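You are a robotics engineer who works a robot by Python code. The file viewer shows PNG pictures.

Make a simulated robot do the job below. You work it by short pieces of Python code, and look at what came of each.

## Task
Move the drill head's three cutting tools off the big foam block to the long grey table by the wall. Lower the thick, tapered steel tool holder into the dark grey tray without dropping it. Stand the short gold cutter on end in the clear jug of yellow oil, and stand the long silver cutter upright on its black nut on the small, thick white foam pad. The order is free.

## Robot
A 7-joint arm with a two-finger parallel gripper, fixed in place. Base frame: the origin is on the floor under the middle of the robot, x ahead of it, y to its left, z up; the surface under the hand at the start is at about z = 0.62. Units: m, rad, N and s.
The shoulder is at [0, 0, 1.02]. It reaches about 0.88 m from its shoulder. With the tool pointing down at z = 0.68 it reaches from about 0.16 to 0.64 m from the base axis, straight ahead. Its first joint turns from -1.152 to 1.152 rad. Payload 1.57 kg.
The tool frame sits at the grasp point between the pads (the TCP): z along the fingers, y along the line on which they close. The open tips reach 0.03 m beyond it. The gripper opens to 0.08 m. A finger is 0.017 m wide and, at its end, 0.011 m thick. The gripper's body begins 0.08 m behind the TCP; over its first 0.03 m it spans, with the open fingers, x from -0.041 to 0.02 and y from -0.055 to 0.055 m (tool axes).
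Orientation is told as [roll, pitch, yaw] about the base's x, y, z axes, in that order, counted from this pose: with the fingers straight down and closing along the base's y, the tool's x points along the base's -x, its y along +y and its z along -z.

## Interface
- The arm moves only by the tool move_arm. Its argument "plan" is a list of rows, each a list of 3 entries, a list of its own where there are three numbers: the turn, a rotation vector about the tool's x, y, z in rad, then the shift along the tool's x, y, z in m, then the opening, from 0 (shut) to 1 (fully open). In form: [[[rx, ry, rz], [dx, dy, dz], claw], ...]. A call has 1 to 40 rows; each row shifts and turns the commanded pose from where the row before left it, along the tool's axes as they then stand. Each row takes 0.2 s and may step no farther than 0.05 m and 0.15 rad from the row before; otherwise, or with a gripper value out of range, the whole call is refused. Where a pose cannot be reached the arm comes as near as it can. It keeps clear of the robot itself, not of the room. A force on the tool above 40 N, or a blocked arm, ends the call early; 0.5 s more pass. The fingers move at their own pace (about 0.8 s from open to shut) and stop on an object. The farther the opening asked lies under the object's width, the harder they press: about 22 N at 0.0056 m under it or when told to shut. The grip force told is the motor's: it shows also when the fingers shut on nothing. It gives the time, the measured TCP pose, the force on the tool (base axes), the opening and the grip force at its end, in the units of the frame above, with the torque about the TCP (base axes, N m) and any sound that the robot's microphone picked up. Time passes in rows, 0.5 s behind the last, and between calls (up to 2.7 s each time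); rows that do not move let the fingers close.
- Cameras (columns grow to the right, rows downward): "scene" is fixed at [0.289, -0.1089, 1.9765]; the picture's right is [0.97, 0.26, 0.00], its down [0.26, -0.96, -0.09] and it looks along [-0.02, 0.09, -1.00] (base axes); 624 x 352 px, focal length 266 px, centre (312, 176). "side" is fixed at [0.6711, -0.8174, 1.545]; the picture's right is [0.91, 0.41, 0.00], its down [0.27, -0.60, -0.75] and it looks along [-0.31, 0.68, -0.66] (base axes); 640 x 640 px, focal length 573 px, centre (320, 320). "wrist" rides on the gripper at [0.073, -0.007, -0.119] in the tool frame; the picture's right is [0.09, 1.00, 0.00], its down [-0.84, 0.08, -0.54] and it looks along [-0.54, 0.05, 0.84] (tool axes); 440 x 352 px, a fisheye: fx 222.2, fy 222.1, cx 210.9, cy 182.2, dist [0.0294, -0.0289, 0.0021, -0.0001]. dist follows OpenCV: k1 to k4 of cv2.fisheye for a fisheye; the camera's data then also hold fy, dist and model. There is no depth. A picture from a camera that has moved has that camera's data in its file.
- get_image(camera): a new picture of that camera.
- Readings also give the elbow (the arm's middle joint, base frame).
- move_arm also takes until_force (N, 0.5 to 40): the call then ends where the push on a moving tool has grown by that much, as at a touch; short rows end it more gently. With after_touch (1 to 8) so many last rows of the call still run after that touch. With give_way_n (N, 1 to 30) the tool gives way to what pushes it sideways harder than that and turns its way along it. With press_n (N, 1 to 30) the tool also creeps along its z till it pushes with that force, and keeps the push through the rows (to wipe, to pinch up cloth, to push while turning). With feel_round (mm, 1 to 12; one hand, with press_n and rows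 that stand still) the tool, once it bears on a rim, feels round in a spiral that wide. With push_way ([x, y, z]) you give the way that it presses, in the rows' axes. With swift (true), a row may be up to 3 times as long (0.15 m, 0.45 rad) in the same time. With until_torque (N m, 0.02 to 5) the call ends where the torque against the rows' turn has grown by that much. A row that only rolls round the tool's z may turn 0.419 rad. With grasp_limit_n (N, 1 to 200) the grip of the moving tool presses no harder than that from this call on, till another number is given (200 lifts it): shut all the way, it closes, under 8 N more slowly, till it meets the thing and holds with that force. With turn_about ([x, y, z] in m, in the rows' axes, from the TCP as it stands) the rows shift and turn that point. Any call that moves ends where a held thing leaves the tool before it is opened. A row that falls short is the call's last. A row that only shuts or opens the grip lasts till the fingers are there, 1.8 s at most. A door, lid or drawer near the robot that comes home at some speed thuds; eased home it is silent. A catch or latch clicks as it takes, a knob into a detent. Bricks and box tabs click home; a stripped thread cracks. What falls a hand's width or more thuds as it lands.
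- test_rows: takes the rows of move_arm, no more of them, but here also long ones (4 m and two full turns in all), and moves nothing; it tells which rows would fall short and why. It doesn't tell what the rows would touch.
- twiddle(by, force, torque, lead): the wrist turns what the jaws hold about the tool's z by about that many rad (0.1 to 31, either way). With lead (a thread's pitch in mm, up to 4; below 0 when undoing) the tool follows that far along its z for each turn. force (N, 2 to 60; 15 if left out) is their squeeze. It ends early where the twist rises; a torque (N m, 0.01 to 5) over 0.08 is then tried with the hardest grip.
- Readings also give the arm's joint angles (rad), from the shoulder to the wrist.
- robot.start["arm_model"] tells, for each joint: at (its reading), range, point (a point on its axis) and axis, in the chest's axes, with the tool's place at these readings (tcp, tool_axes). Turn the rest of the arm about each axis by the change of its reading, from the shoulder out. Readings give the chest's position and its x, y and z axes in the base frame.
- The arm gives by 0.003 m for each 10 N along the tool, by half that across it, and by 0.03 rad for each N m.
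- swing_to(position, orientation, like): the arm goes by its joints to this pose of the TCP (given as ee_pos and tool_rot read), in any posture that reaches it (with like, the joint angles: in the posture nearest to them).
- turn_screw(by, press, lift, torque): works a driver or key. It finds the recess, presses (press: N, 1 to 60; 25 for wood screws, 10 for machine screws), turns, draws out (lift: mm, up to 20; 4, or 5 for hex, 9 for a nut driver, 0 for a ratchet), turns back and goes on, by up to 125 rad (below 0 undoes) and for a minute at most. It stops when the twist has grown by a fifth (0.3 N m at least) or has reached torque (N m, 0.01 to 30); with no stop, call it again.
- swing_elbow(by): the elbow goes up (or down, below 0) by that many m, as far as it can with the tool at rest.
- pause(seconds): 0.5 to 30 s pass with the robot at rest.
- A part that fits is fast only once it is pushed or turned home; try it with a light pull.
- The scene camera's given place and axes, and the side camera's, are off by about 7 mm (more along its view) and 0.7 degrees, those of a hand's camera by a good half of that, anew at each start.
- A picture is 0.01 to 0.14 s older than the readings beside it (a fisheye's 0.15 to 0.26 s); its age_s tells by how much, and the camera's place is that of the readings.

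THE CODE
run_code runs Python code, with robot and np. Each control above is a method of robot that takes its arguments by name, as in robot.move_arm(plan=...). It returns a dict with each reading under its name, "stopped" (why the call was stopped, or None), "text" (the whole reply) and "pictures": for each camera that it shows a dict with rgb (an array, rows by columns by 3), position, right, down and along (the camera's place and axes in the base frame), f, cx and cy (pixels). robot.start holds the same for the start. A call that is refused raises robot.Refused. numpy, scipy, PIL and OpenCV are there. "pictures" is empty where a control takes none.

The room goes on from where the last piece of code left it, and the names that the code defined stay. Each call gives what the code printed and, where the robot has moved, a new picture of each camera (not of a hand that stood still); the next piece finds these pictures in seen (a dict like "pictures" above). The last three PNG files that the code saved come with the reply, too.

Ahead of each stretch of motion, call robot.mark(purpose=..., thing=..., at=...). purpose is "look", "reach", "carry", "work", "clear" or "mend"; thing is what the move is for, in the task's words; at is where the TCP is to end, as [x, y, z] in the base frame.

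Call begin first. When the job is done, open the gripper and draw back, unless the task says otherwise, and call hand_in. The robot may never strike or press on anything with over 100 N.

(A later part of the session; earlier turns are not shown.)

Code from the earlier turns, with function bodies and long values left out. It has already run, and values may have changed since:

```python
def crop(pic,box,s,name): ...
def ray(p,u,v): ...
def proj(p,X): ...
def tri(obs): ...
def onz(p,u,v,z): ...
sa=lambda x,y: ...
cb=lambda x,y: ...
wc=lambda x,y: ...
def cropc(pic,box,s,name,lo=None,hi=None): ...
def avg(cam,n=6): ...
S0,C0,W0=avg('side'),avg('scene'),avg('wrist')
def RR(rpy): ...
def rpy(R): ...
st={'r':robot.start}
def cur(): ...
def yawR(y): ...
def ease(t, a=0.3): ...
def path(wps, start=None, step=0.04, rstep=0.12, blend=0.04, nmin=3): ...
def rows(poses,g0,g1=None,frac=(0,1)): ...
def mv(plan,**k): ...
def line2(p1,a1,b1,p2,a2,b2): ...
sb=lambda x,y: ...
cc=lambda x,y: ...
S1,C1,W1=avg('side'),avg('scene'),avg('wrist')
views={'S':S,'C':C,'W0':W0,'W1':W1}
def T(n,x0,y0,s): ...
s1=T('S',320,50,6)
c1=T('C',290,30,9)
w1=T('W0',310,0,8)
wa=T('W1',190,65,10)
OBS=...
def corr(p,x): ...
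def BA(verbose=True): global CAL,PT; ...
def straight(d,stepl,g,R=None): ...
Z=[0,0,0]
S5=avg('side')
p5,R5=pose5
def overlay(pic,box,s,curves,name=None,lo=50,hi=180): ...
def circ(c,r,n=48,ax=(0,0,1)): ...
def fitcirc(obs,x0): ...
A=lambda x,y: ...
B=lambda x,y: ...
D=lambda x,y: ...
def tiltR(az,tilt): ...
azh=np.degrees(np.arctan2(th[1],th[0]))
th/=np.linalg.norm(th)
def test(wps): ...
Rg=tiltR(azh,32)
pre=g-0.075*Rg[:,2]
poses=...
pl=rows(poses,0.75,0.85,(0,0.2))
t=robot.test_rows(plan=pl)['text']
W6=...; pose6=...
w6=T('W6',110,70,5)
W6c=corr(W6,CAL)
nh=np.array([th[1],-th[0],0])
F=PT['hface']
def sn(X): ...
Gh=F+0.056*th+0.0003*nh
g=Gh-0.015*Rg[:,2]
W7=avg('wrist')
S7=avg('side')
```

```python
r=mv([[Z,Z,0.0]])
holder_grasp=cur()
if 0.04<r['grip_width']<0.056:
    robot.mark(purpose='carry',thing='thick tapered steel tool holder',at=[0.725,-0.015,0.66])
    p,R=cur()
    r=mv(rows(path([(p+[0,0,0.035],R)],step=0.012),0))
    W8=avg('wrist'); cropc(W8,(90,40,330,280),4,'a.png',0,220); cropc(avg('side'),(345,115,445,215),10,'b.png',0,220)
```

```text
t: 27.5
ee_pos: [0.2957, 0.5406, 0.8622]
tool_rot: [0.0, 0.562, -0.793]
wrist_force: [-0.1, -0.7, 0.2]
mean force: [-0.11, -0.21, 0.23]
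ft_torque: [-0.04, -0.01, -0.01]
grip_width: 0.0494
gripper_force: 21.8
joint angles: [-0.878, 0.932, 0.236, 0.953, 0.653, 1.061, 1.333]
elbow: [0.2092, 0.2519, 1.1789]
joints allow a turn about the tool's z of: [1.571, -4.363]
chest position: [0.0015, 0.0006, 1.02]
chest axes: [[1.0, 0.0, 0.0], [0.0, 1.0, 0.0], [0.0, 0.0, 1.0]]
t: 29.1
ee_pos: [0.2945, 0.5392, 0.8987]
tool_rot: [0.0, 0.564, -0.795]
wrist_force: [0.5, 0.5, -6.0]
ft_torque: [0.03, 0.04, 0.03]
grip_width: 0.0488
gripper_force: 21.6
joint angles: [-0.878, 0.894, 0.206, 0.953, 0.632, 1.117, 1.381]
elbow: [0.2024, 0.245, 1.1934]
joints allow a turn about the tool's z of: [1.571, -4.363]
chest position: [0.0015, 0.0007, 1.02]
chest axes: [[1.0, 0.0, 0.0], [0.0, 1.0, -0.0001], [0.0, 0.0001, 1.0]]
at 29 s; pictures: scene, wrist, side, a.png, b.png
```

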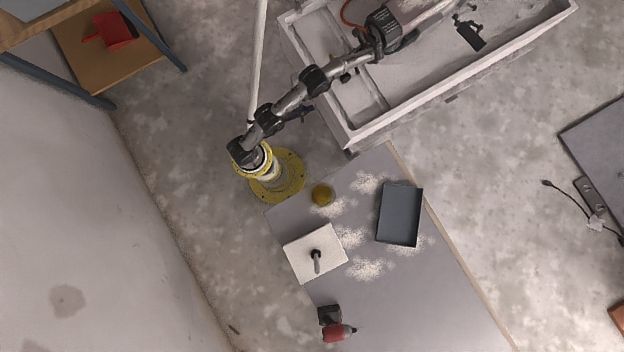

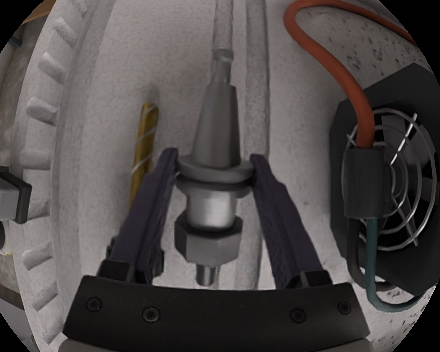

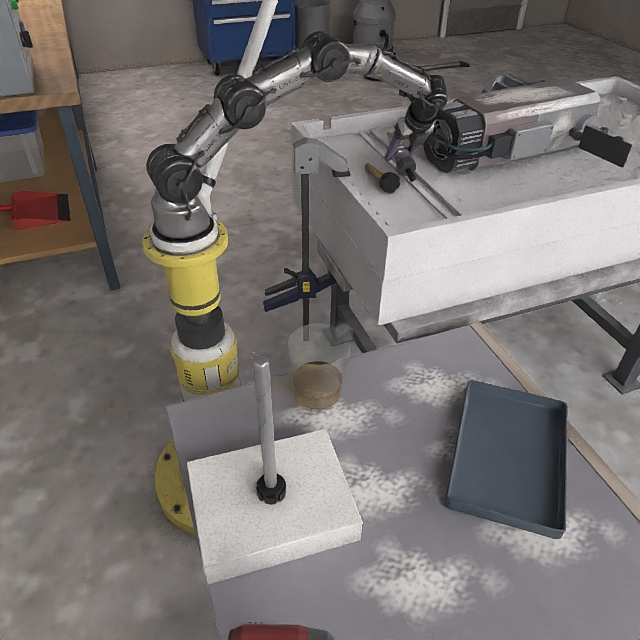

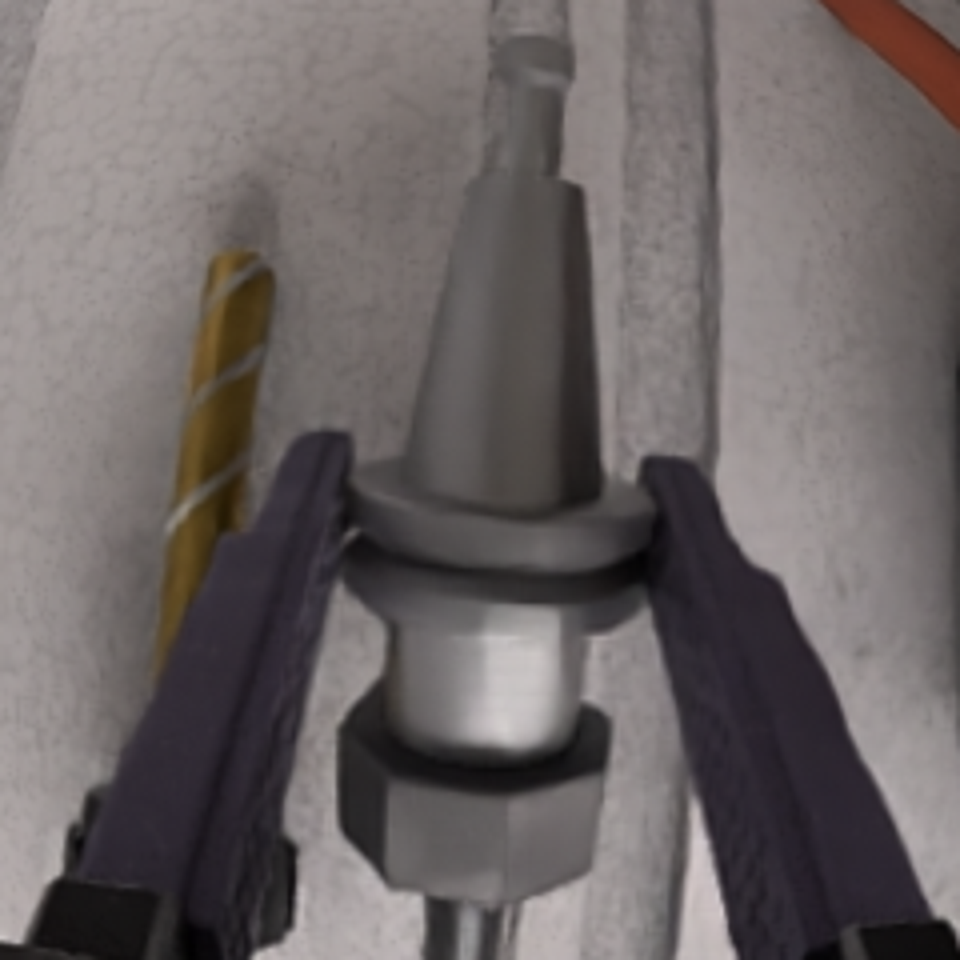

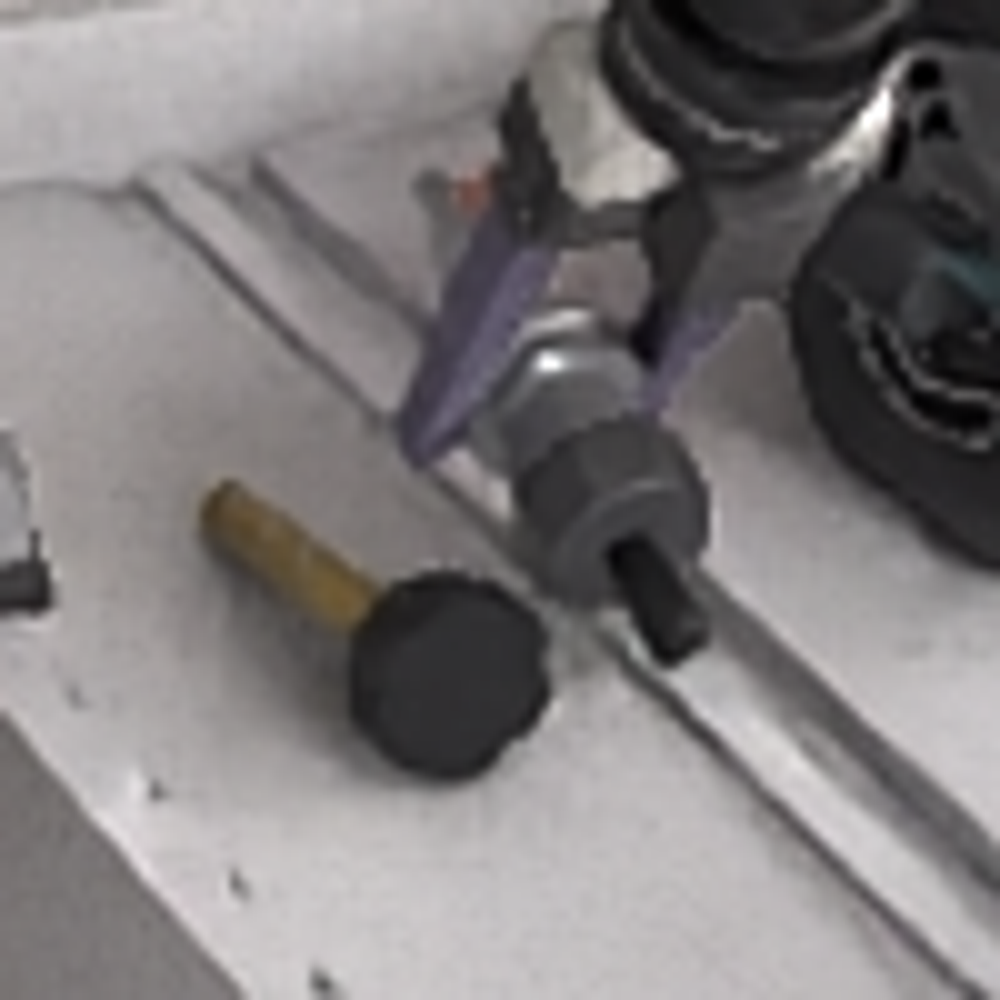

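```python
r=robot.pause(seconds=2.0); print(r['text']); st['r']=r
W9=avg('wrist'); S9=avg('side')
cropc(W9,(90,40,330,280),4,'a.png',0,220); cropc(S9,(345,115,445,215),10,'b.png',0,220)
d=np.abs(W9['rgb']-W8['rgb']).mean(2); print(d[40:280,170:260].max(), (d[40:280,170:260]>15).sum())
```

```text
t: 31.1
ee_pos: [0.2945, 0.5393, 0.8983]
tool_rot: [0.001, 0.564, -0.795]
wrist_force: [1.3, -0.3, -5.8]
mean force: [-0.1, -0.09, -6.23]
ft_torque: [0.01, 0.05, 0.03]
grip_width: 0.0493
gripper_force: 21.8
joint angles: [-0.878, 0.892, 0.208, 0.953, 0.634, 1.115, 1.379]
elbow: [0.2024, 0.245, 1.1934]
chest position: [0.0015, 0.0007, 1.02]
chest axes: [[1.0, 0.0, 0.0], [0.0, 1.0, -0.0001], [0.0, 0.0001, 1.0]]
182.8888888888889 5182
at 31 s; pictures: scene, wrist, side, a.png, b.png
```

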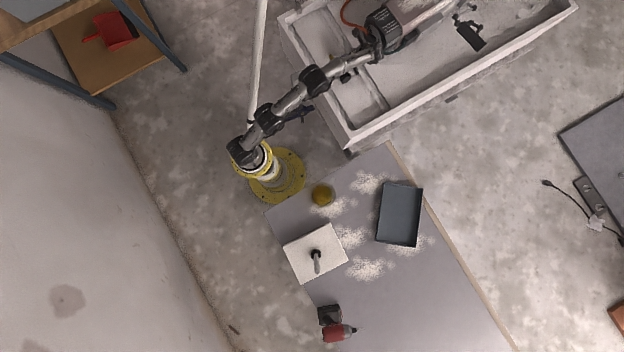

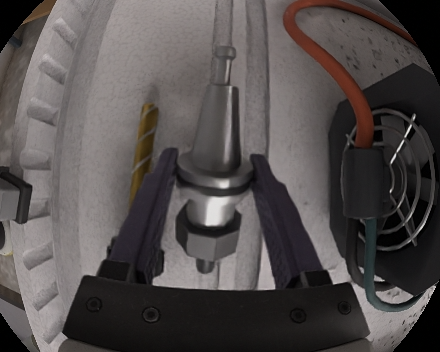

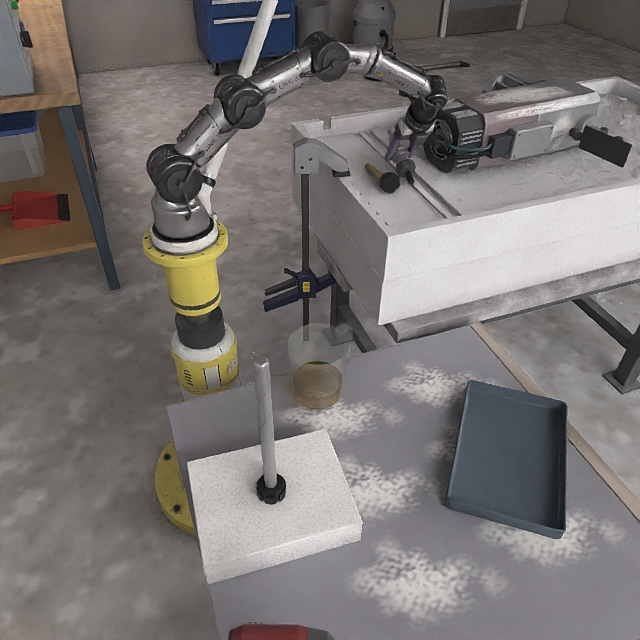

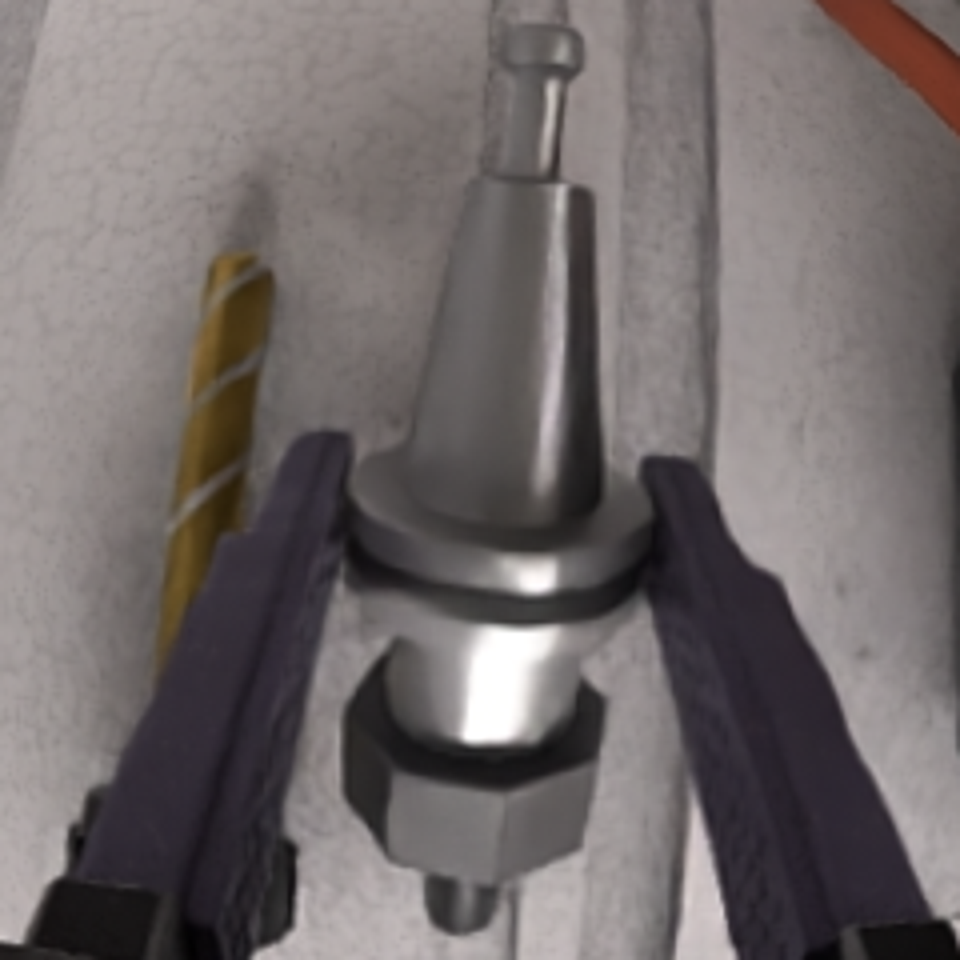

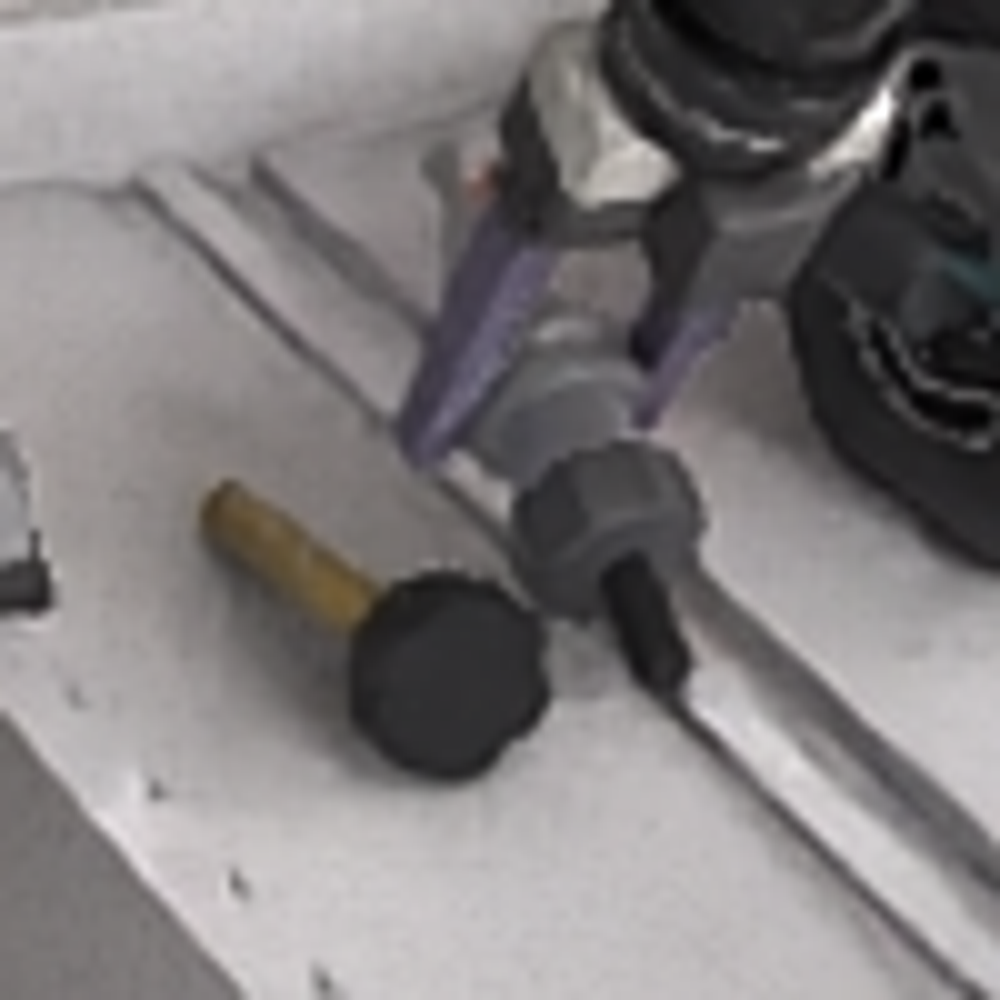

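```python
p,R=cur(); tgt=holder_grasp[0]+0.008*th; tgt[2]=0.8615
robot.mark(purpose='mend',thing='thick tapered steel tool holder',at=tgt.tolist())
r=mv(straight(tgt-p,0.004,0),until_force=7)
W10=avg('wrist'); S10=avg('side'); pose10=cur()
cropc(W10,(90,40,330,280),4,'a.png',0,220); cropc(S10,(345,115,445,215),10,'b.png',0,220)
```

```text
t: 32.8
ee_pos: [0.2939, 0.543, 0.8853]
tool_rot: [-0.003, 0.558, -0.798]
wrist_force: [0.3, 0.1, -6.2]
ft_torque: [0.03, 0.05, 0.0]
grip_width: 0.0493
gripper_force: 22.2
joint angles: [-0.885, 0.913, 0.215, 0.946, 0.635, 1.094, 1.375]
elbow: [0.2047, 0.2504, 1.1873]
joints allow a turn about the tool's z of: [1.571, -4.363]
chest position: [0.0015, 0.0007, 1.02]
chest axes: [[1.0, 0.0, 0.0], [0.0, 1.0, -0.0001], [0.0, 0.0001, 1.0]]
stopped in row 6: the force on the tool changed by as much as was asked; the commanded pose now lies on the row's line, as far along as the tool got
at 33 s; pictures: scene, wrist, side, a.png, b.png
```

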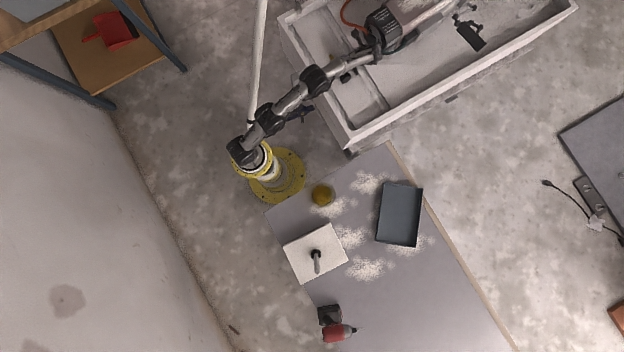

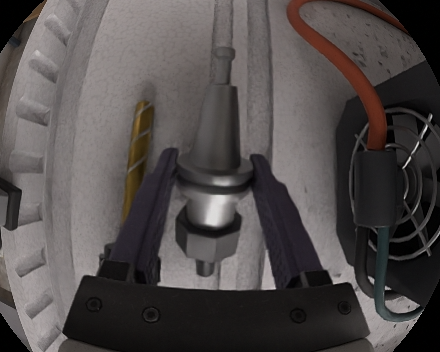

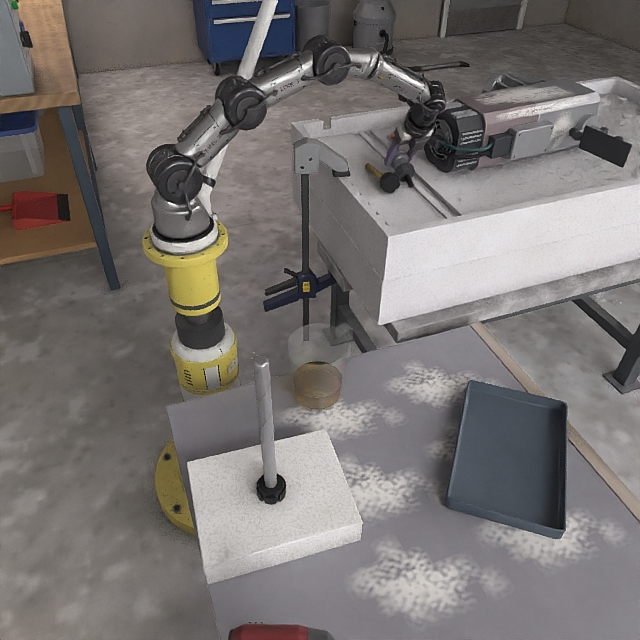

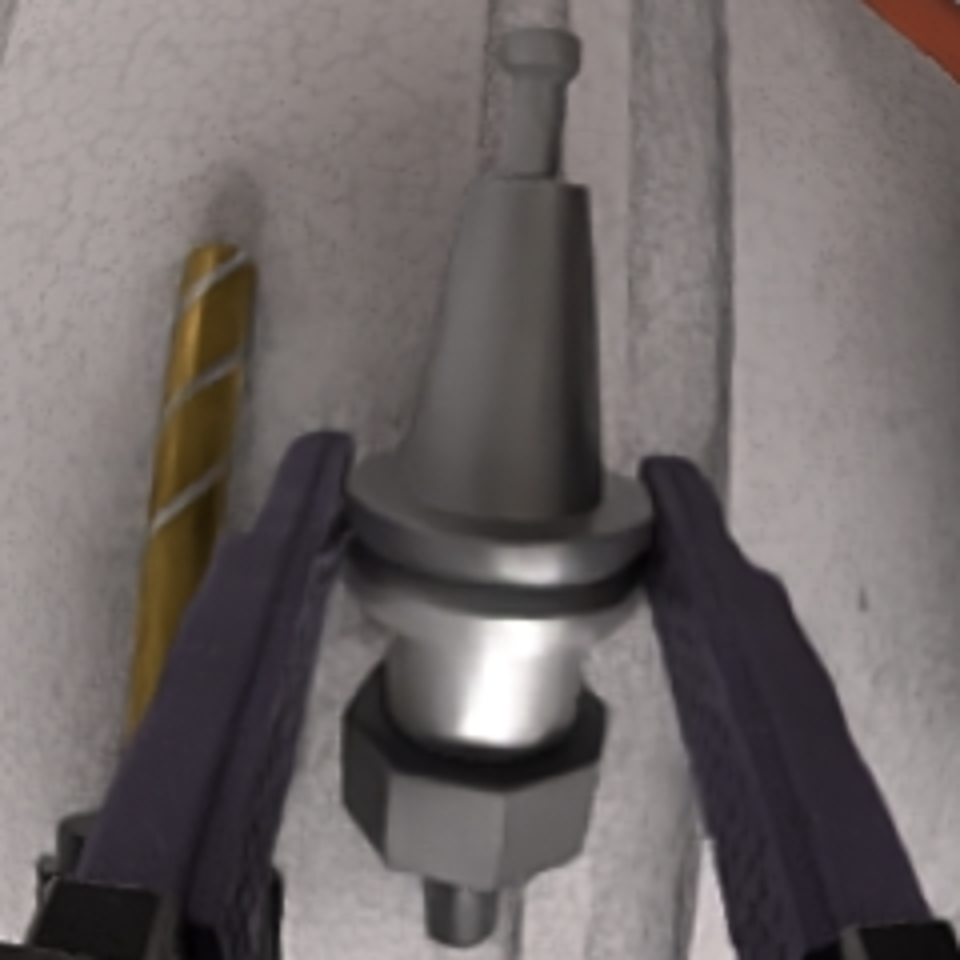

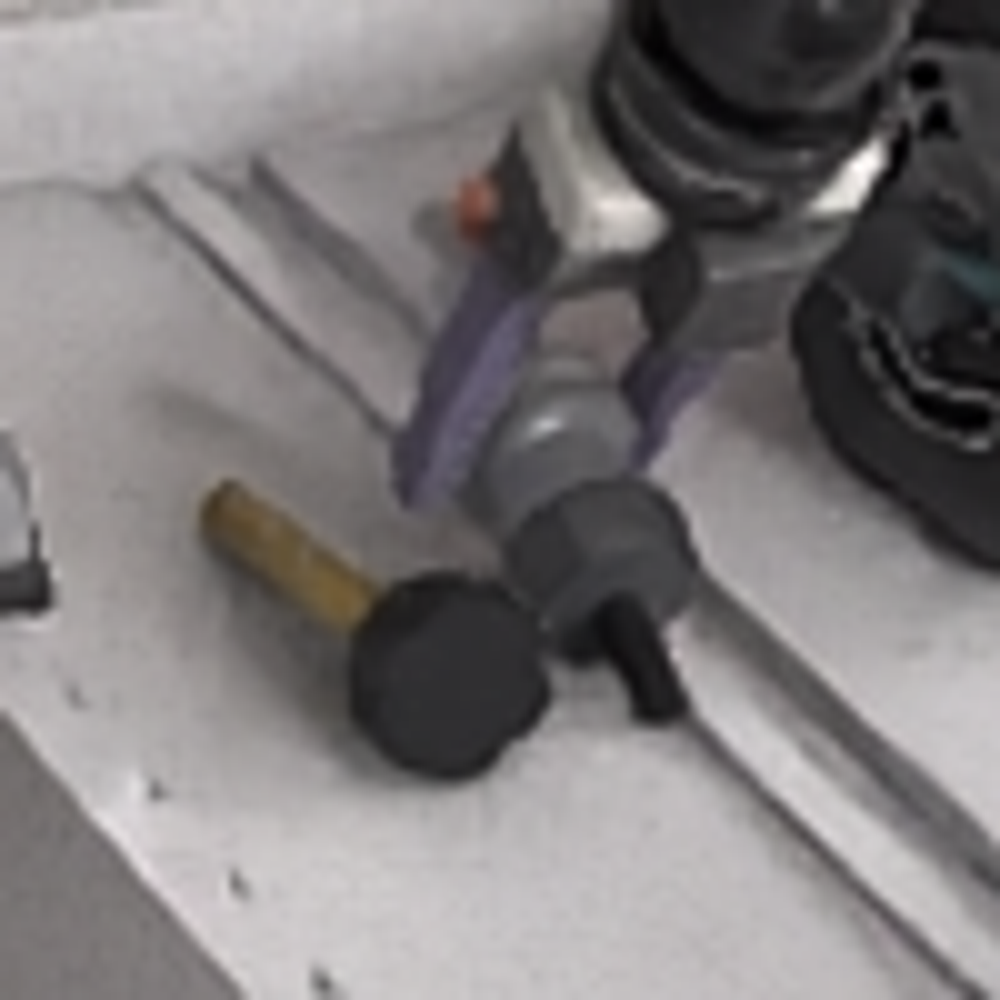

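```python
p,R=cur(); c0=p+0.014*R[:,2]; Rv=tiltR(azh,1.0)
c1_=c0-0.004*th; c1_[2]=0.8545; print(c0,c1_)
ps=path([(c1_,Rv)],start=(c0,R),rstep=0.09)
ps=[(q-0.014*Q[:,2],Q) for q,Q in ps]
pl=rows(ps,0); t=robot.test_rows(plan=pl)['text']; print(len(pl),t)
robot.mark(purpose='mend',thing='thick tapered steel tool holder',at=ps[-1][0].tolist())
r=mv(pl)
W10=avg('wrist'); S10=avg('side'); pose10=cur()
cropc(W10,(90,40,330,280),4,'a.png',0,220); cropc(S10,(345,115,445,215),10,'b.png',0,220)
```

```text
[0.2887 0.5483 0.8734] [0.2915 0.5454 0.8545]
9 every row is in reach
t: 35.0
ee_pos: [0.2928, 0.545, 0.8696]
tool_rot: [-0.001, 0.02, -0.795]
wrist_force: [-0.4, 0.0, -5.8]
ft_torque: [0.06, -0.01, -0.02]
grip_width: 0.0493
gripper_force: 22.1
joint angles: [-1.072, 1.018, 0.113, 0.817, 0.021, 1.19, 1.859]
elbow: [0.1622, 0.2962, 1.1698]
joints allow a turn about the tool's z of: [1.047, -4.712]
chest position: [0.0015, 0.0007, 1.02]
chest axes: [[1.0, 0.0, 0.0], [0.0, 1.0, -0.0001], [0.0, 0.0001, 1.0]]
at 35 s; pictures: scene, wrist, side, a.png, b.png
```

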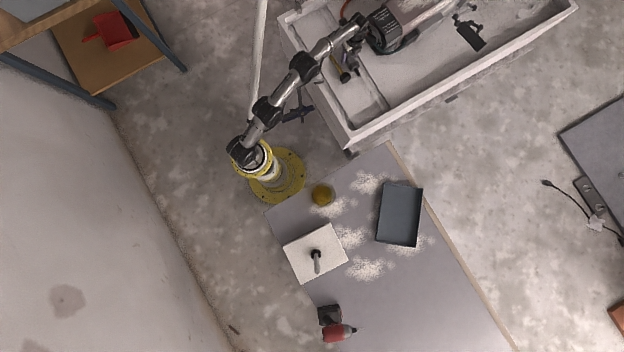

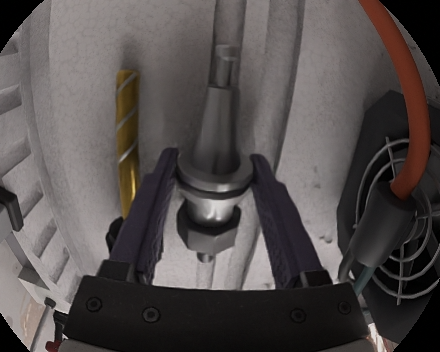

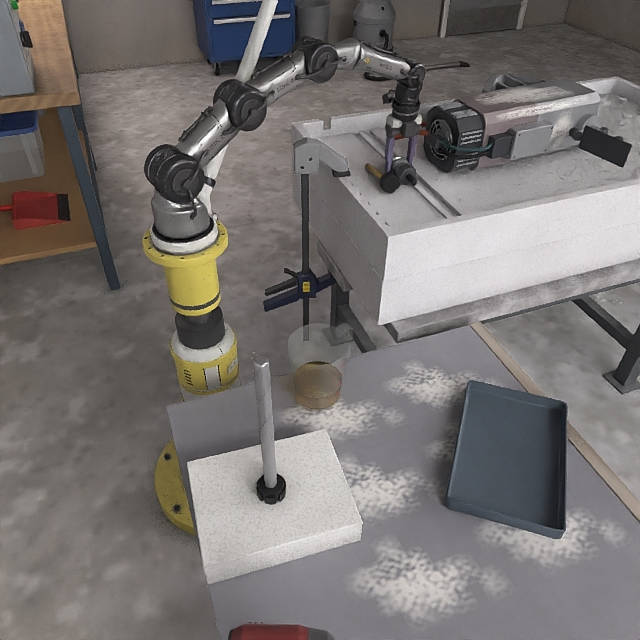

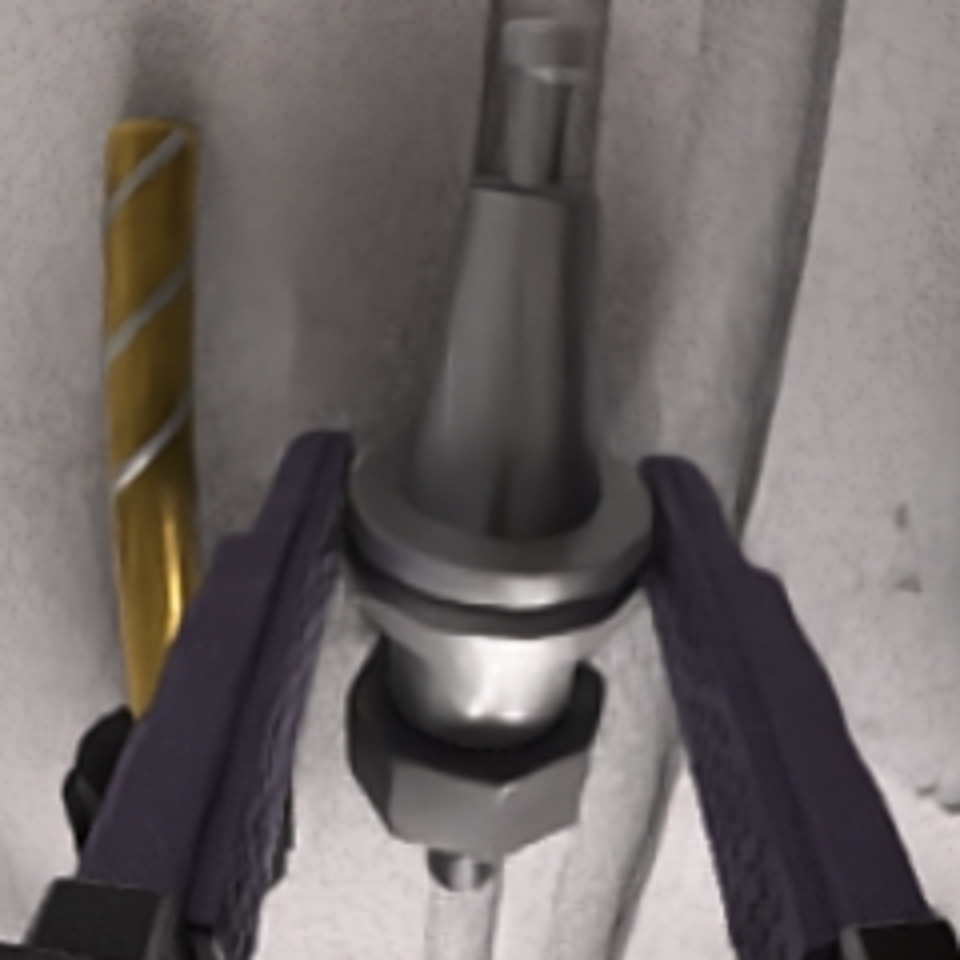

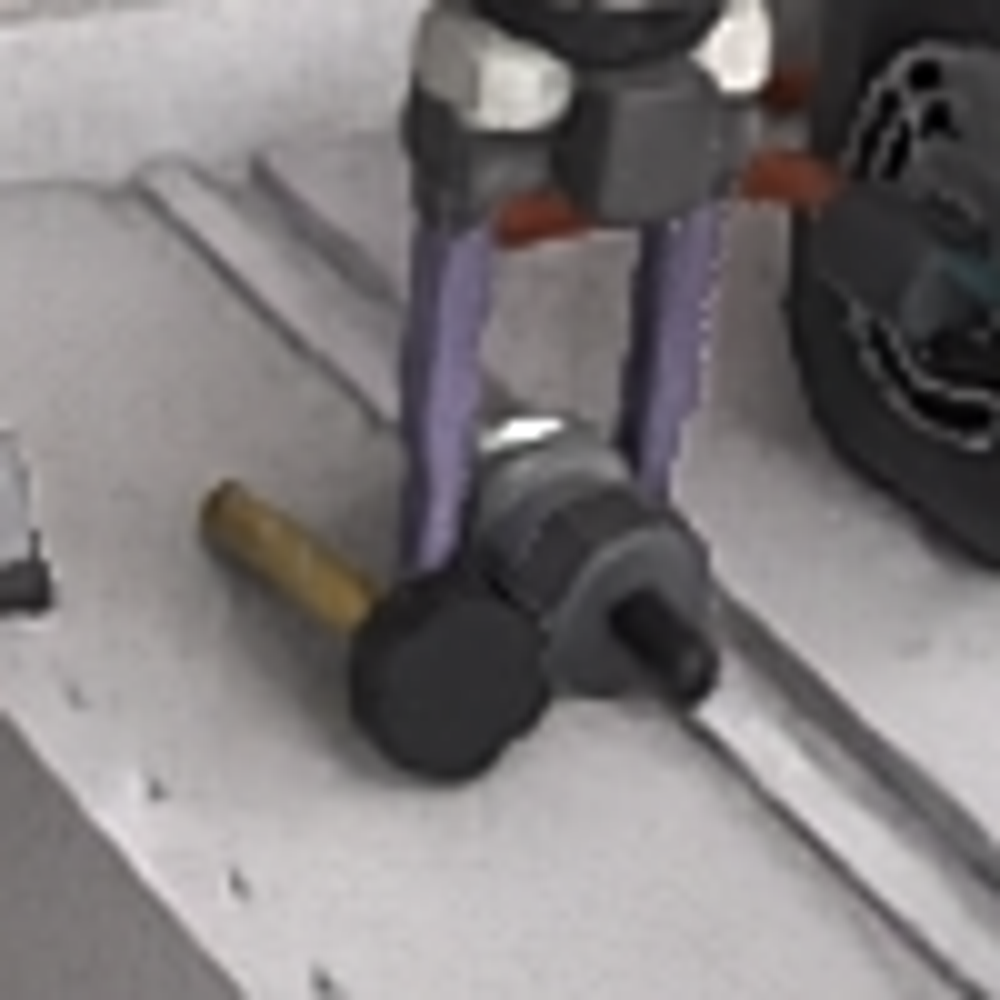

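```python
r=mv(straight([0,0,-0.007],0.0012,0),until_force=5)
```

```text
t: 36.2
ee_pos: [0.2928, 0.5447, 0.8696]
tool_rot: [-0.002, 0.02, -0.795]
wrist_force: [-0.7, 0.3, -4.0]
ft_torque: [0.05, 0.05, -0.04]
grip_width: 0.0493
gripper_force: 21.7
joint angles: [-1.072, 1.016, 0.113, 0.817, 0.019, 1.19, 1.859]
elbow: [0.1622, 0.2936, 1.1708]
joints allow a turn about the tool's z of: [1.047, -4.712]
chest position: [0.0015, 0.0007, 1.02]
chest axes: [[1.0, 0.0, 0.0], [0.0, 1.0, -0.0001], [0.0, 0.0001, 1.0]]
stopped in row 3: the force on the tool changed by as much as was asked; the commanded pose now lies on the row's line, as far along as the tool got
at 36 s; pictures: scene, wrist, side
```

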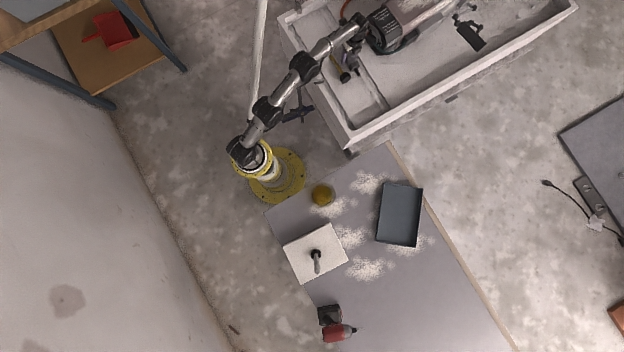

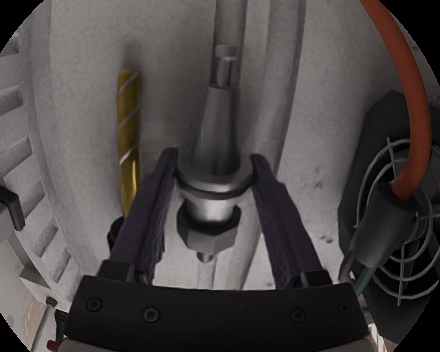

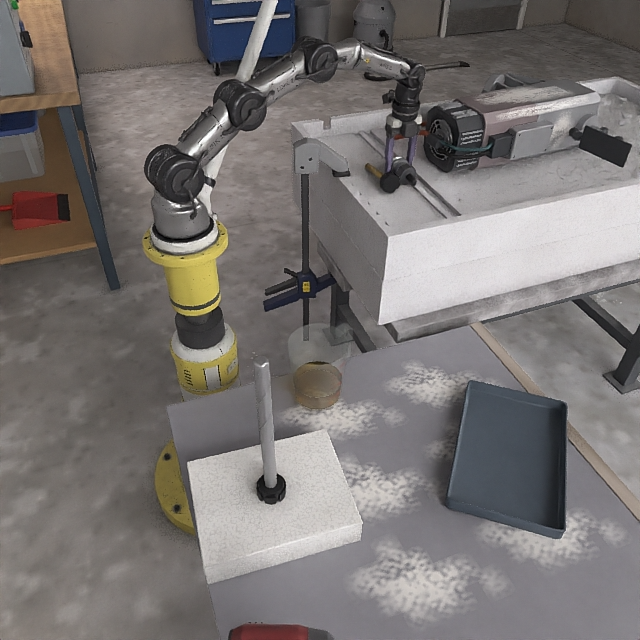

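```python
p,R=cur(); W10c=corr(W10,CAL)
for nm,(x,y) in dict(flL=(352,482),flR=(654,503),tail=(543,30),tapend=(530,200),nutL=(348,712),nutR=(605,722)).items():
    print(nm,sn(onz(W10c,90+x/4-.5,40+y/4-.5,0.855)))
print('pad',sn(p+0.015*R[:,2]))
tgt=p-0.0215*th; tgt[2]=0.8655
robot.mark(purpose='mend',thing='thick tapered steel tool holder',at=tgt.tolist())
pl=straight([0,0,-0.002],0.002,0.0)+[[Z,Z,0.75]]+rows(path([(tgt,R)],start=(p-[0,0,.002],R),step=0.01),0.75)
r=mv(pl)
W11=avg('wrist'); S11=avg('side'); pose11=cur()
cropc(W11,(90,20,330,260),4,'a.png',0,220); cropc(S11,(345,115,445,215),10,'b.png',0,220)
```

```text
flL [ 0.0615 -0.0225]
flR [0.0617 0.0275]
tail [0.1336 0.0014]
tapend [0.1088 0.0019]
nutL [ 0.0121 -0.0233]
nutR [0.0136 0.0267]
pad [0.0549 0.0011]
t: 37.8
ee_pos: [0.3074, 0.5304, 0.8659]
tool_rot: [0.001, 0.019, -0.797]
wrist_force: [0.2, 0.4, -0.4]
ft_torque: [0.01, -0.01, 0.01]
grip_width: 0.0602
gripper_force: 0.0
joint angles: [-1.038, 0.988, 0.136, 0.857, 0.021, 1.155, 1.824]
elbow: [0.1672, 0.2864, 1.175]
joints allow a turn about the tool's z of: [1.047, -4.712]
chest position: [0.0015, 0.0006, 1.02]
chest axes: [[1.0, 0.0, 0.0], [0.0, 1.0, 0.0], [0.0, 0.0, 1.0]]
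at 38 s; pictures: scene, wrist, side, a.png, b.png
```

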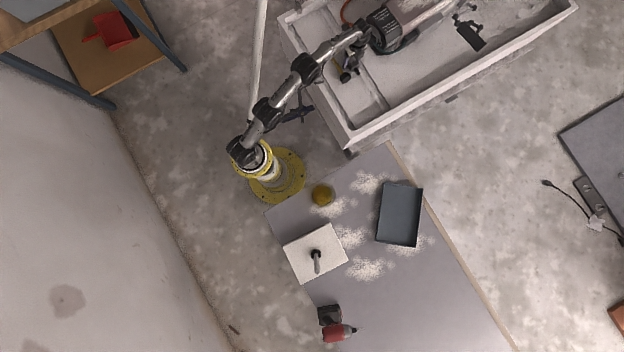

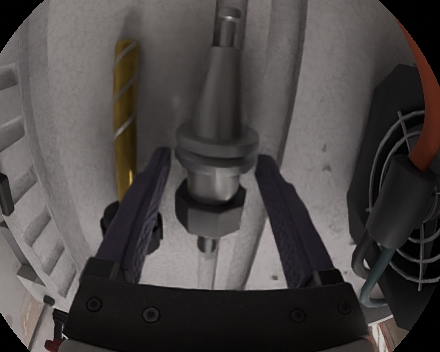

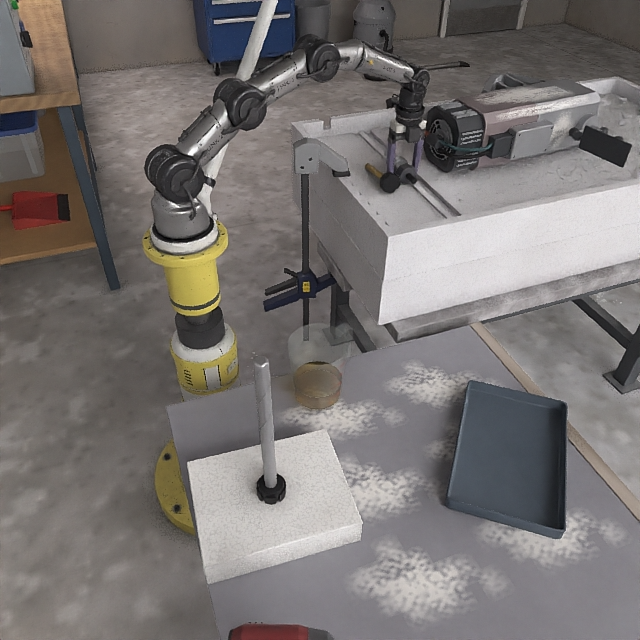

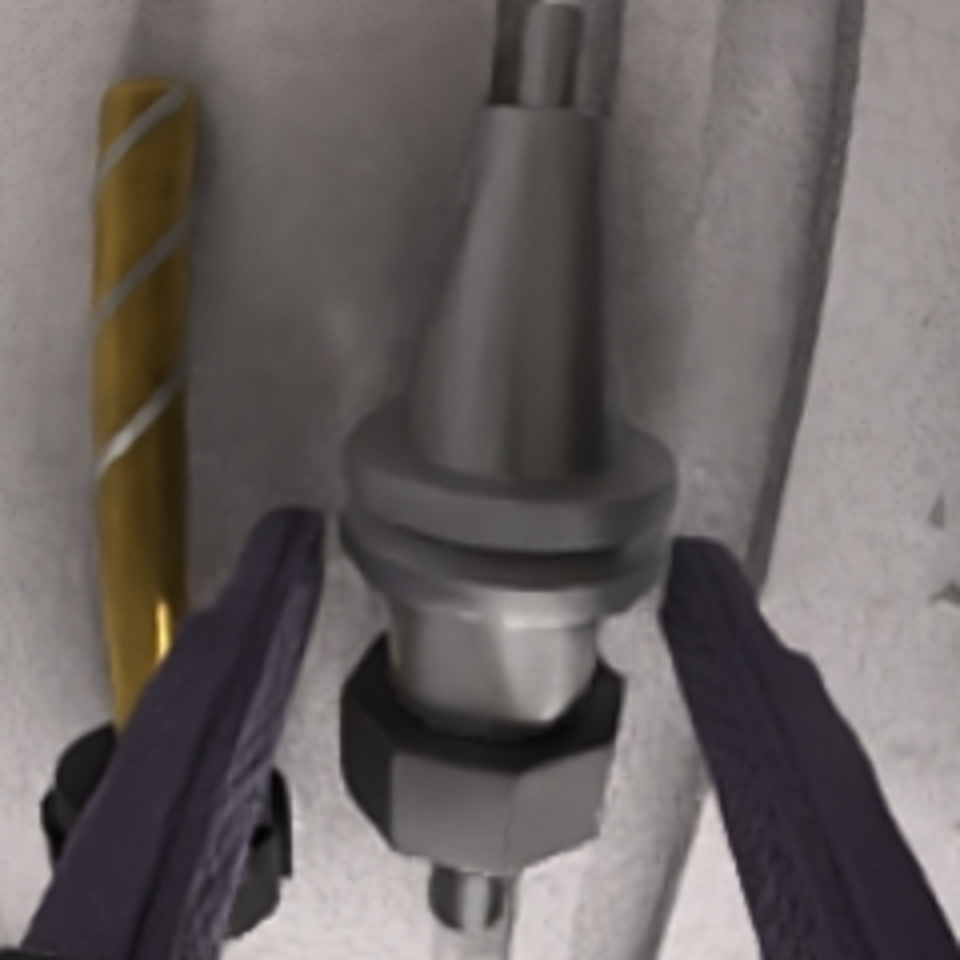

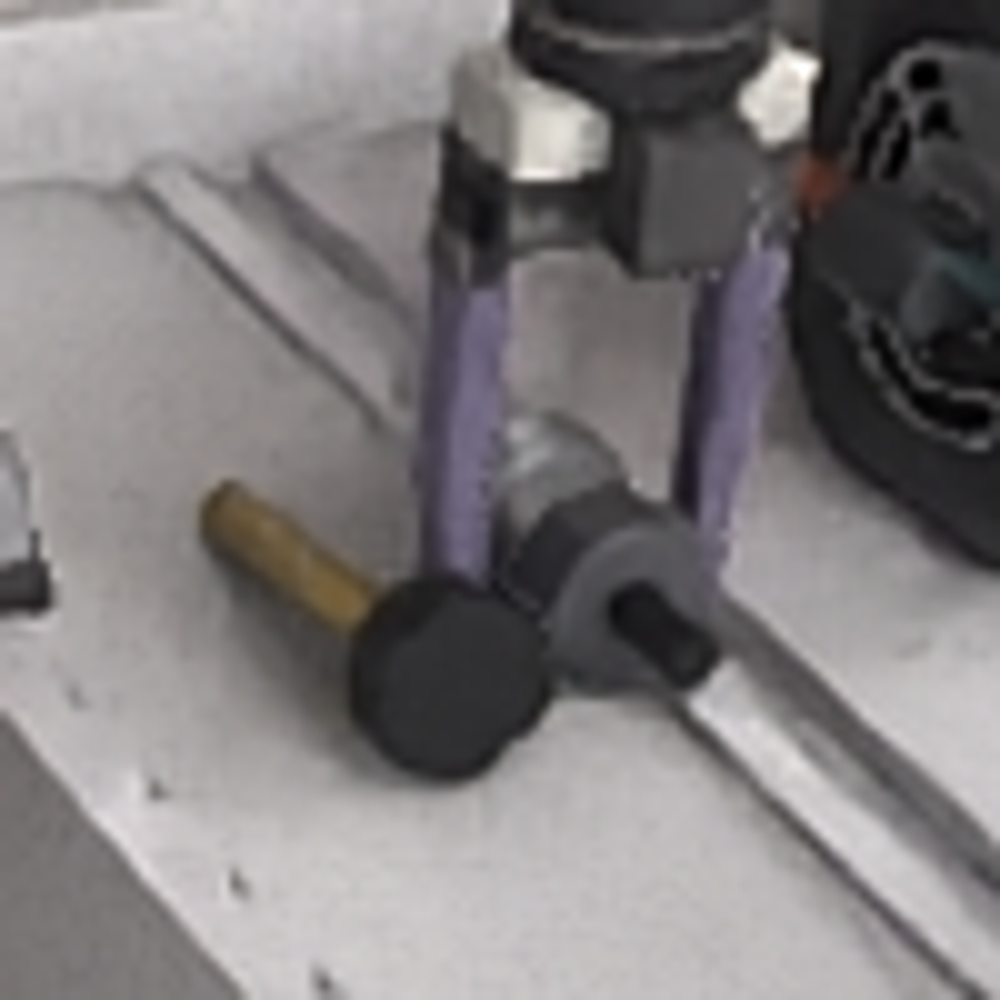

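```python
p,R=cur(); W11c=corr(W11,CAL)
for nm,(x,y) in dict(flL=(345,460),flR=(678,490),fl0L=(343,535),fl0R=(662,570),nutL1=(342,685),nutL2=(342,748),nutR1=(625,680),nutR2=(618,738)).items():
    print(nm,sn(onz(W11c,90+x/4-.5,20+y/4-.5,0.852)))
print('pad',sn(p+0.014*R[:,2]))
Fc=F+0.002*nh
cs=[circ(Fc+s*th,0.0247,60,th) for s in(-0.003,0.021,0.045,0.064)]
cs+=[np.array([p+R@[x,y,z] for z in np.linspace(-0.04,0.03,15)]) for x in(-.0085,.0085) for y in(-.03,.03)]
overlay(W11c,(140,90,290,260),6,cs,'a.png',0,200)
```

```text
flL [ 0.0578 -0.0227]
flR [0.0572 0.0291]
fl0L [ 0.0451 -0.0229]
fl0R [0.0431 0.029 ]
nutL1 [ 0.0163 -0.023 ]
nutL2 [ 0.0022 -0.0232]
nutR1 [0.0213 0.0263]
nutR2 [0.0086 0.0272]
pad [0.0345 0.0015]
at 38 s; pictures: a.png
```

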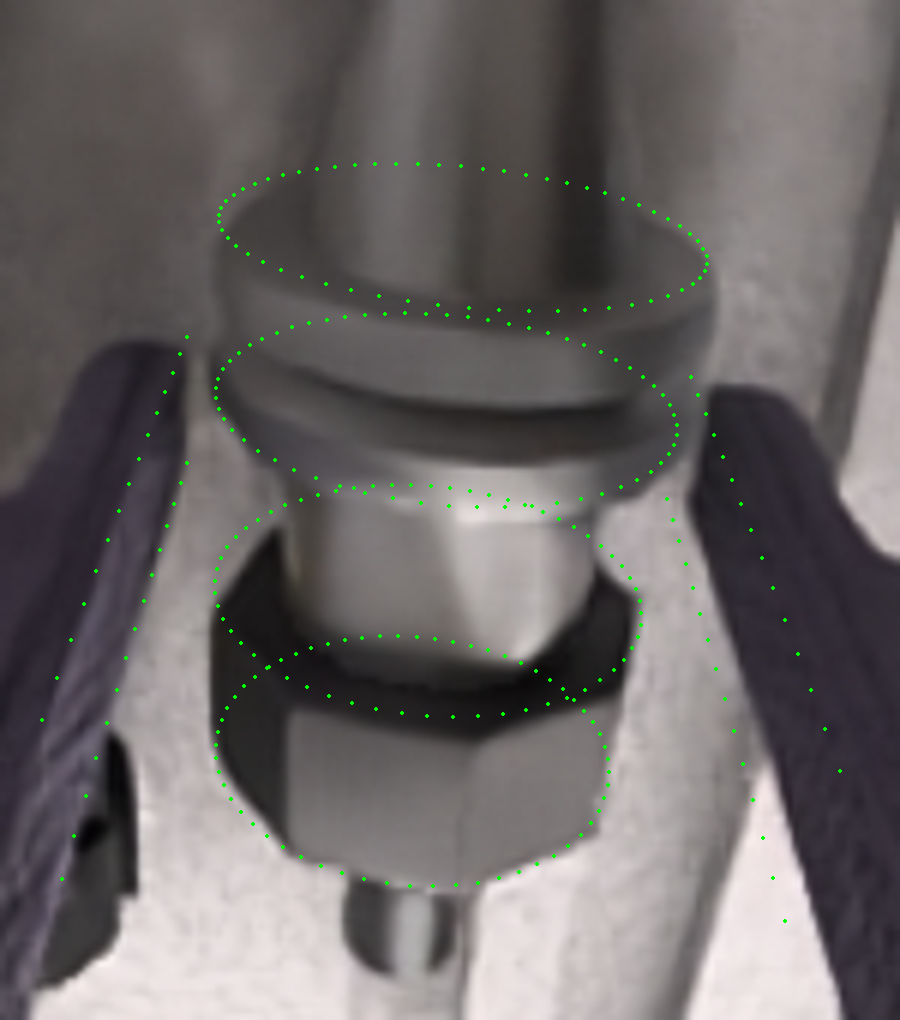

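```python
r=mv([[Z,(R.T@(-0.0025*th+0.0003*nh)).tolist(),0.75],[Z,Z,0.70],[Z,Z,0.0]])
holder_grasp=cur()
W12=avg('wrist'); cropc(W12,(90,20,330,260),4,'a.png',0,220)
```

```text
t: 39.3
ee_pos: [0.3095, 0.5272, 0.8647]
tool_rot: [-0.001, 0.019, -0.797]
wrist_force: [0.1, -0.5, 0.8]
mean force: [-0.68, -0.15, 0.74]
ft_torque: [0.0, 0.0, 0.01]
grip_width: 0.0335
gripper_force: 21.7
joint angles: [-1.033, 0.988, 0.136, 0.857, 0.021, 1.157, 1.82]
elbow: [0.1716, 0.2871, 1.1758]
joints allow a turn about the tool's z of: [1.047, -4.712]
chest position: [0.0015, 0.0006, 1.02]
chest axes: [[1.0, 0.0, 0.0], [0.0, 1.0, 0.0], [0.0, 0.0, 1.0]]
at 39 s; pictures: scene, wrist, side, a.png
```

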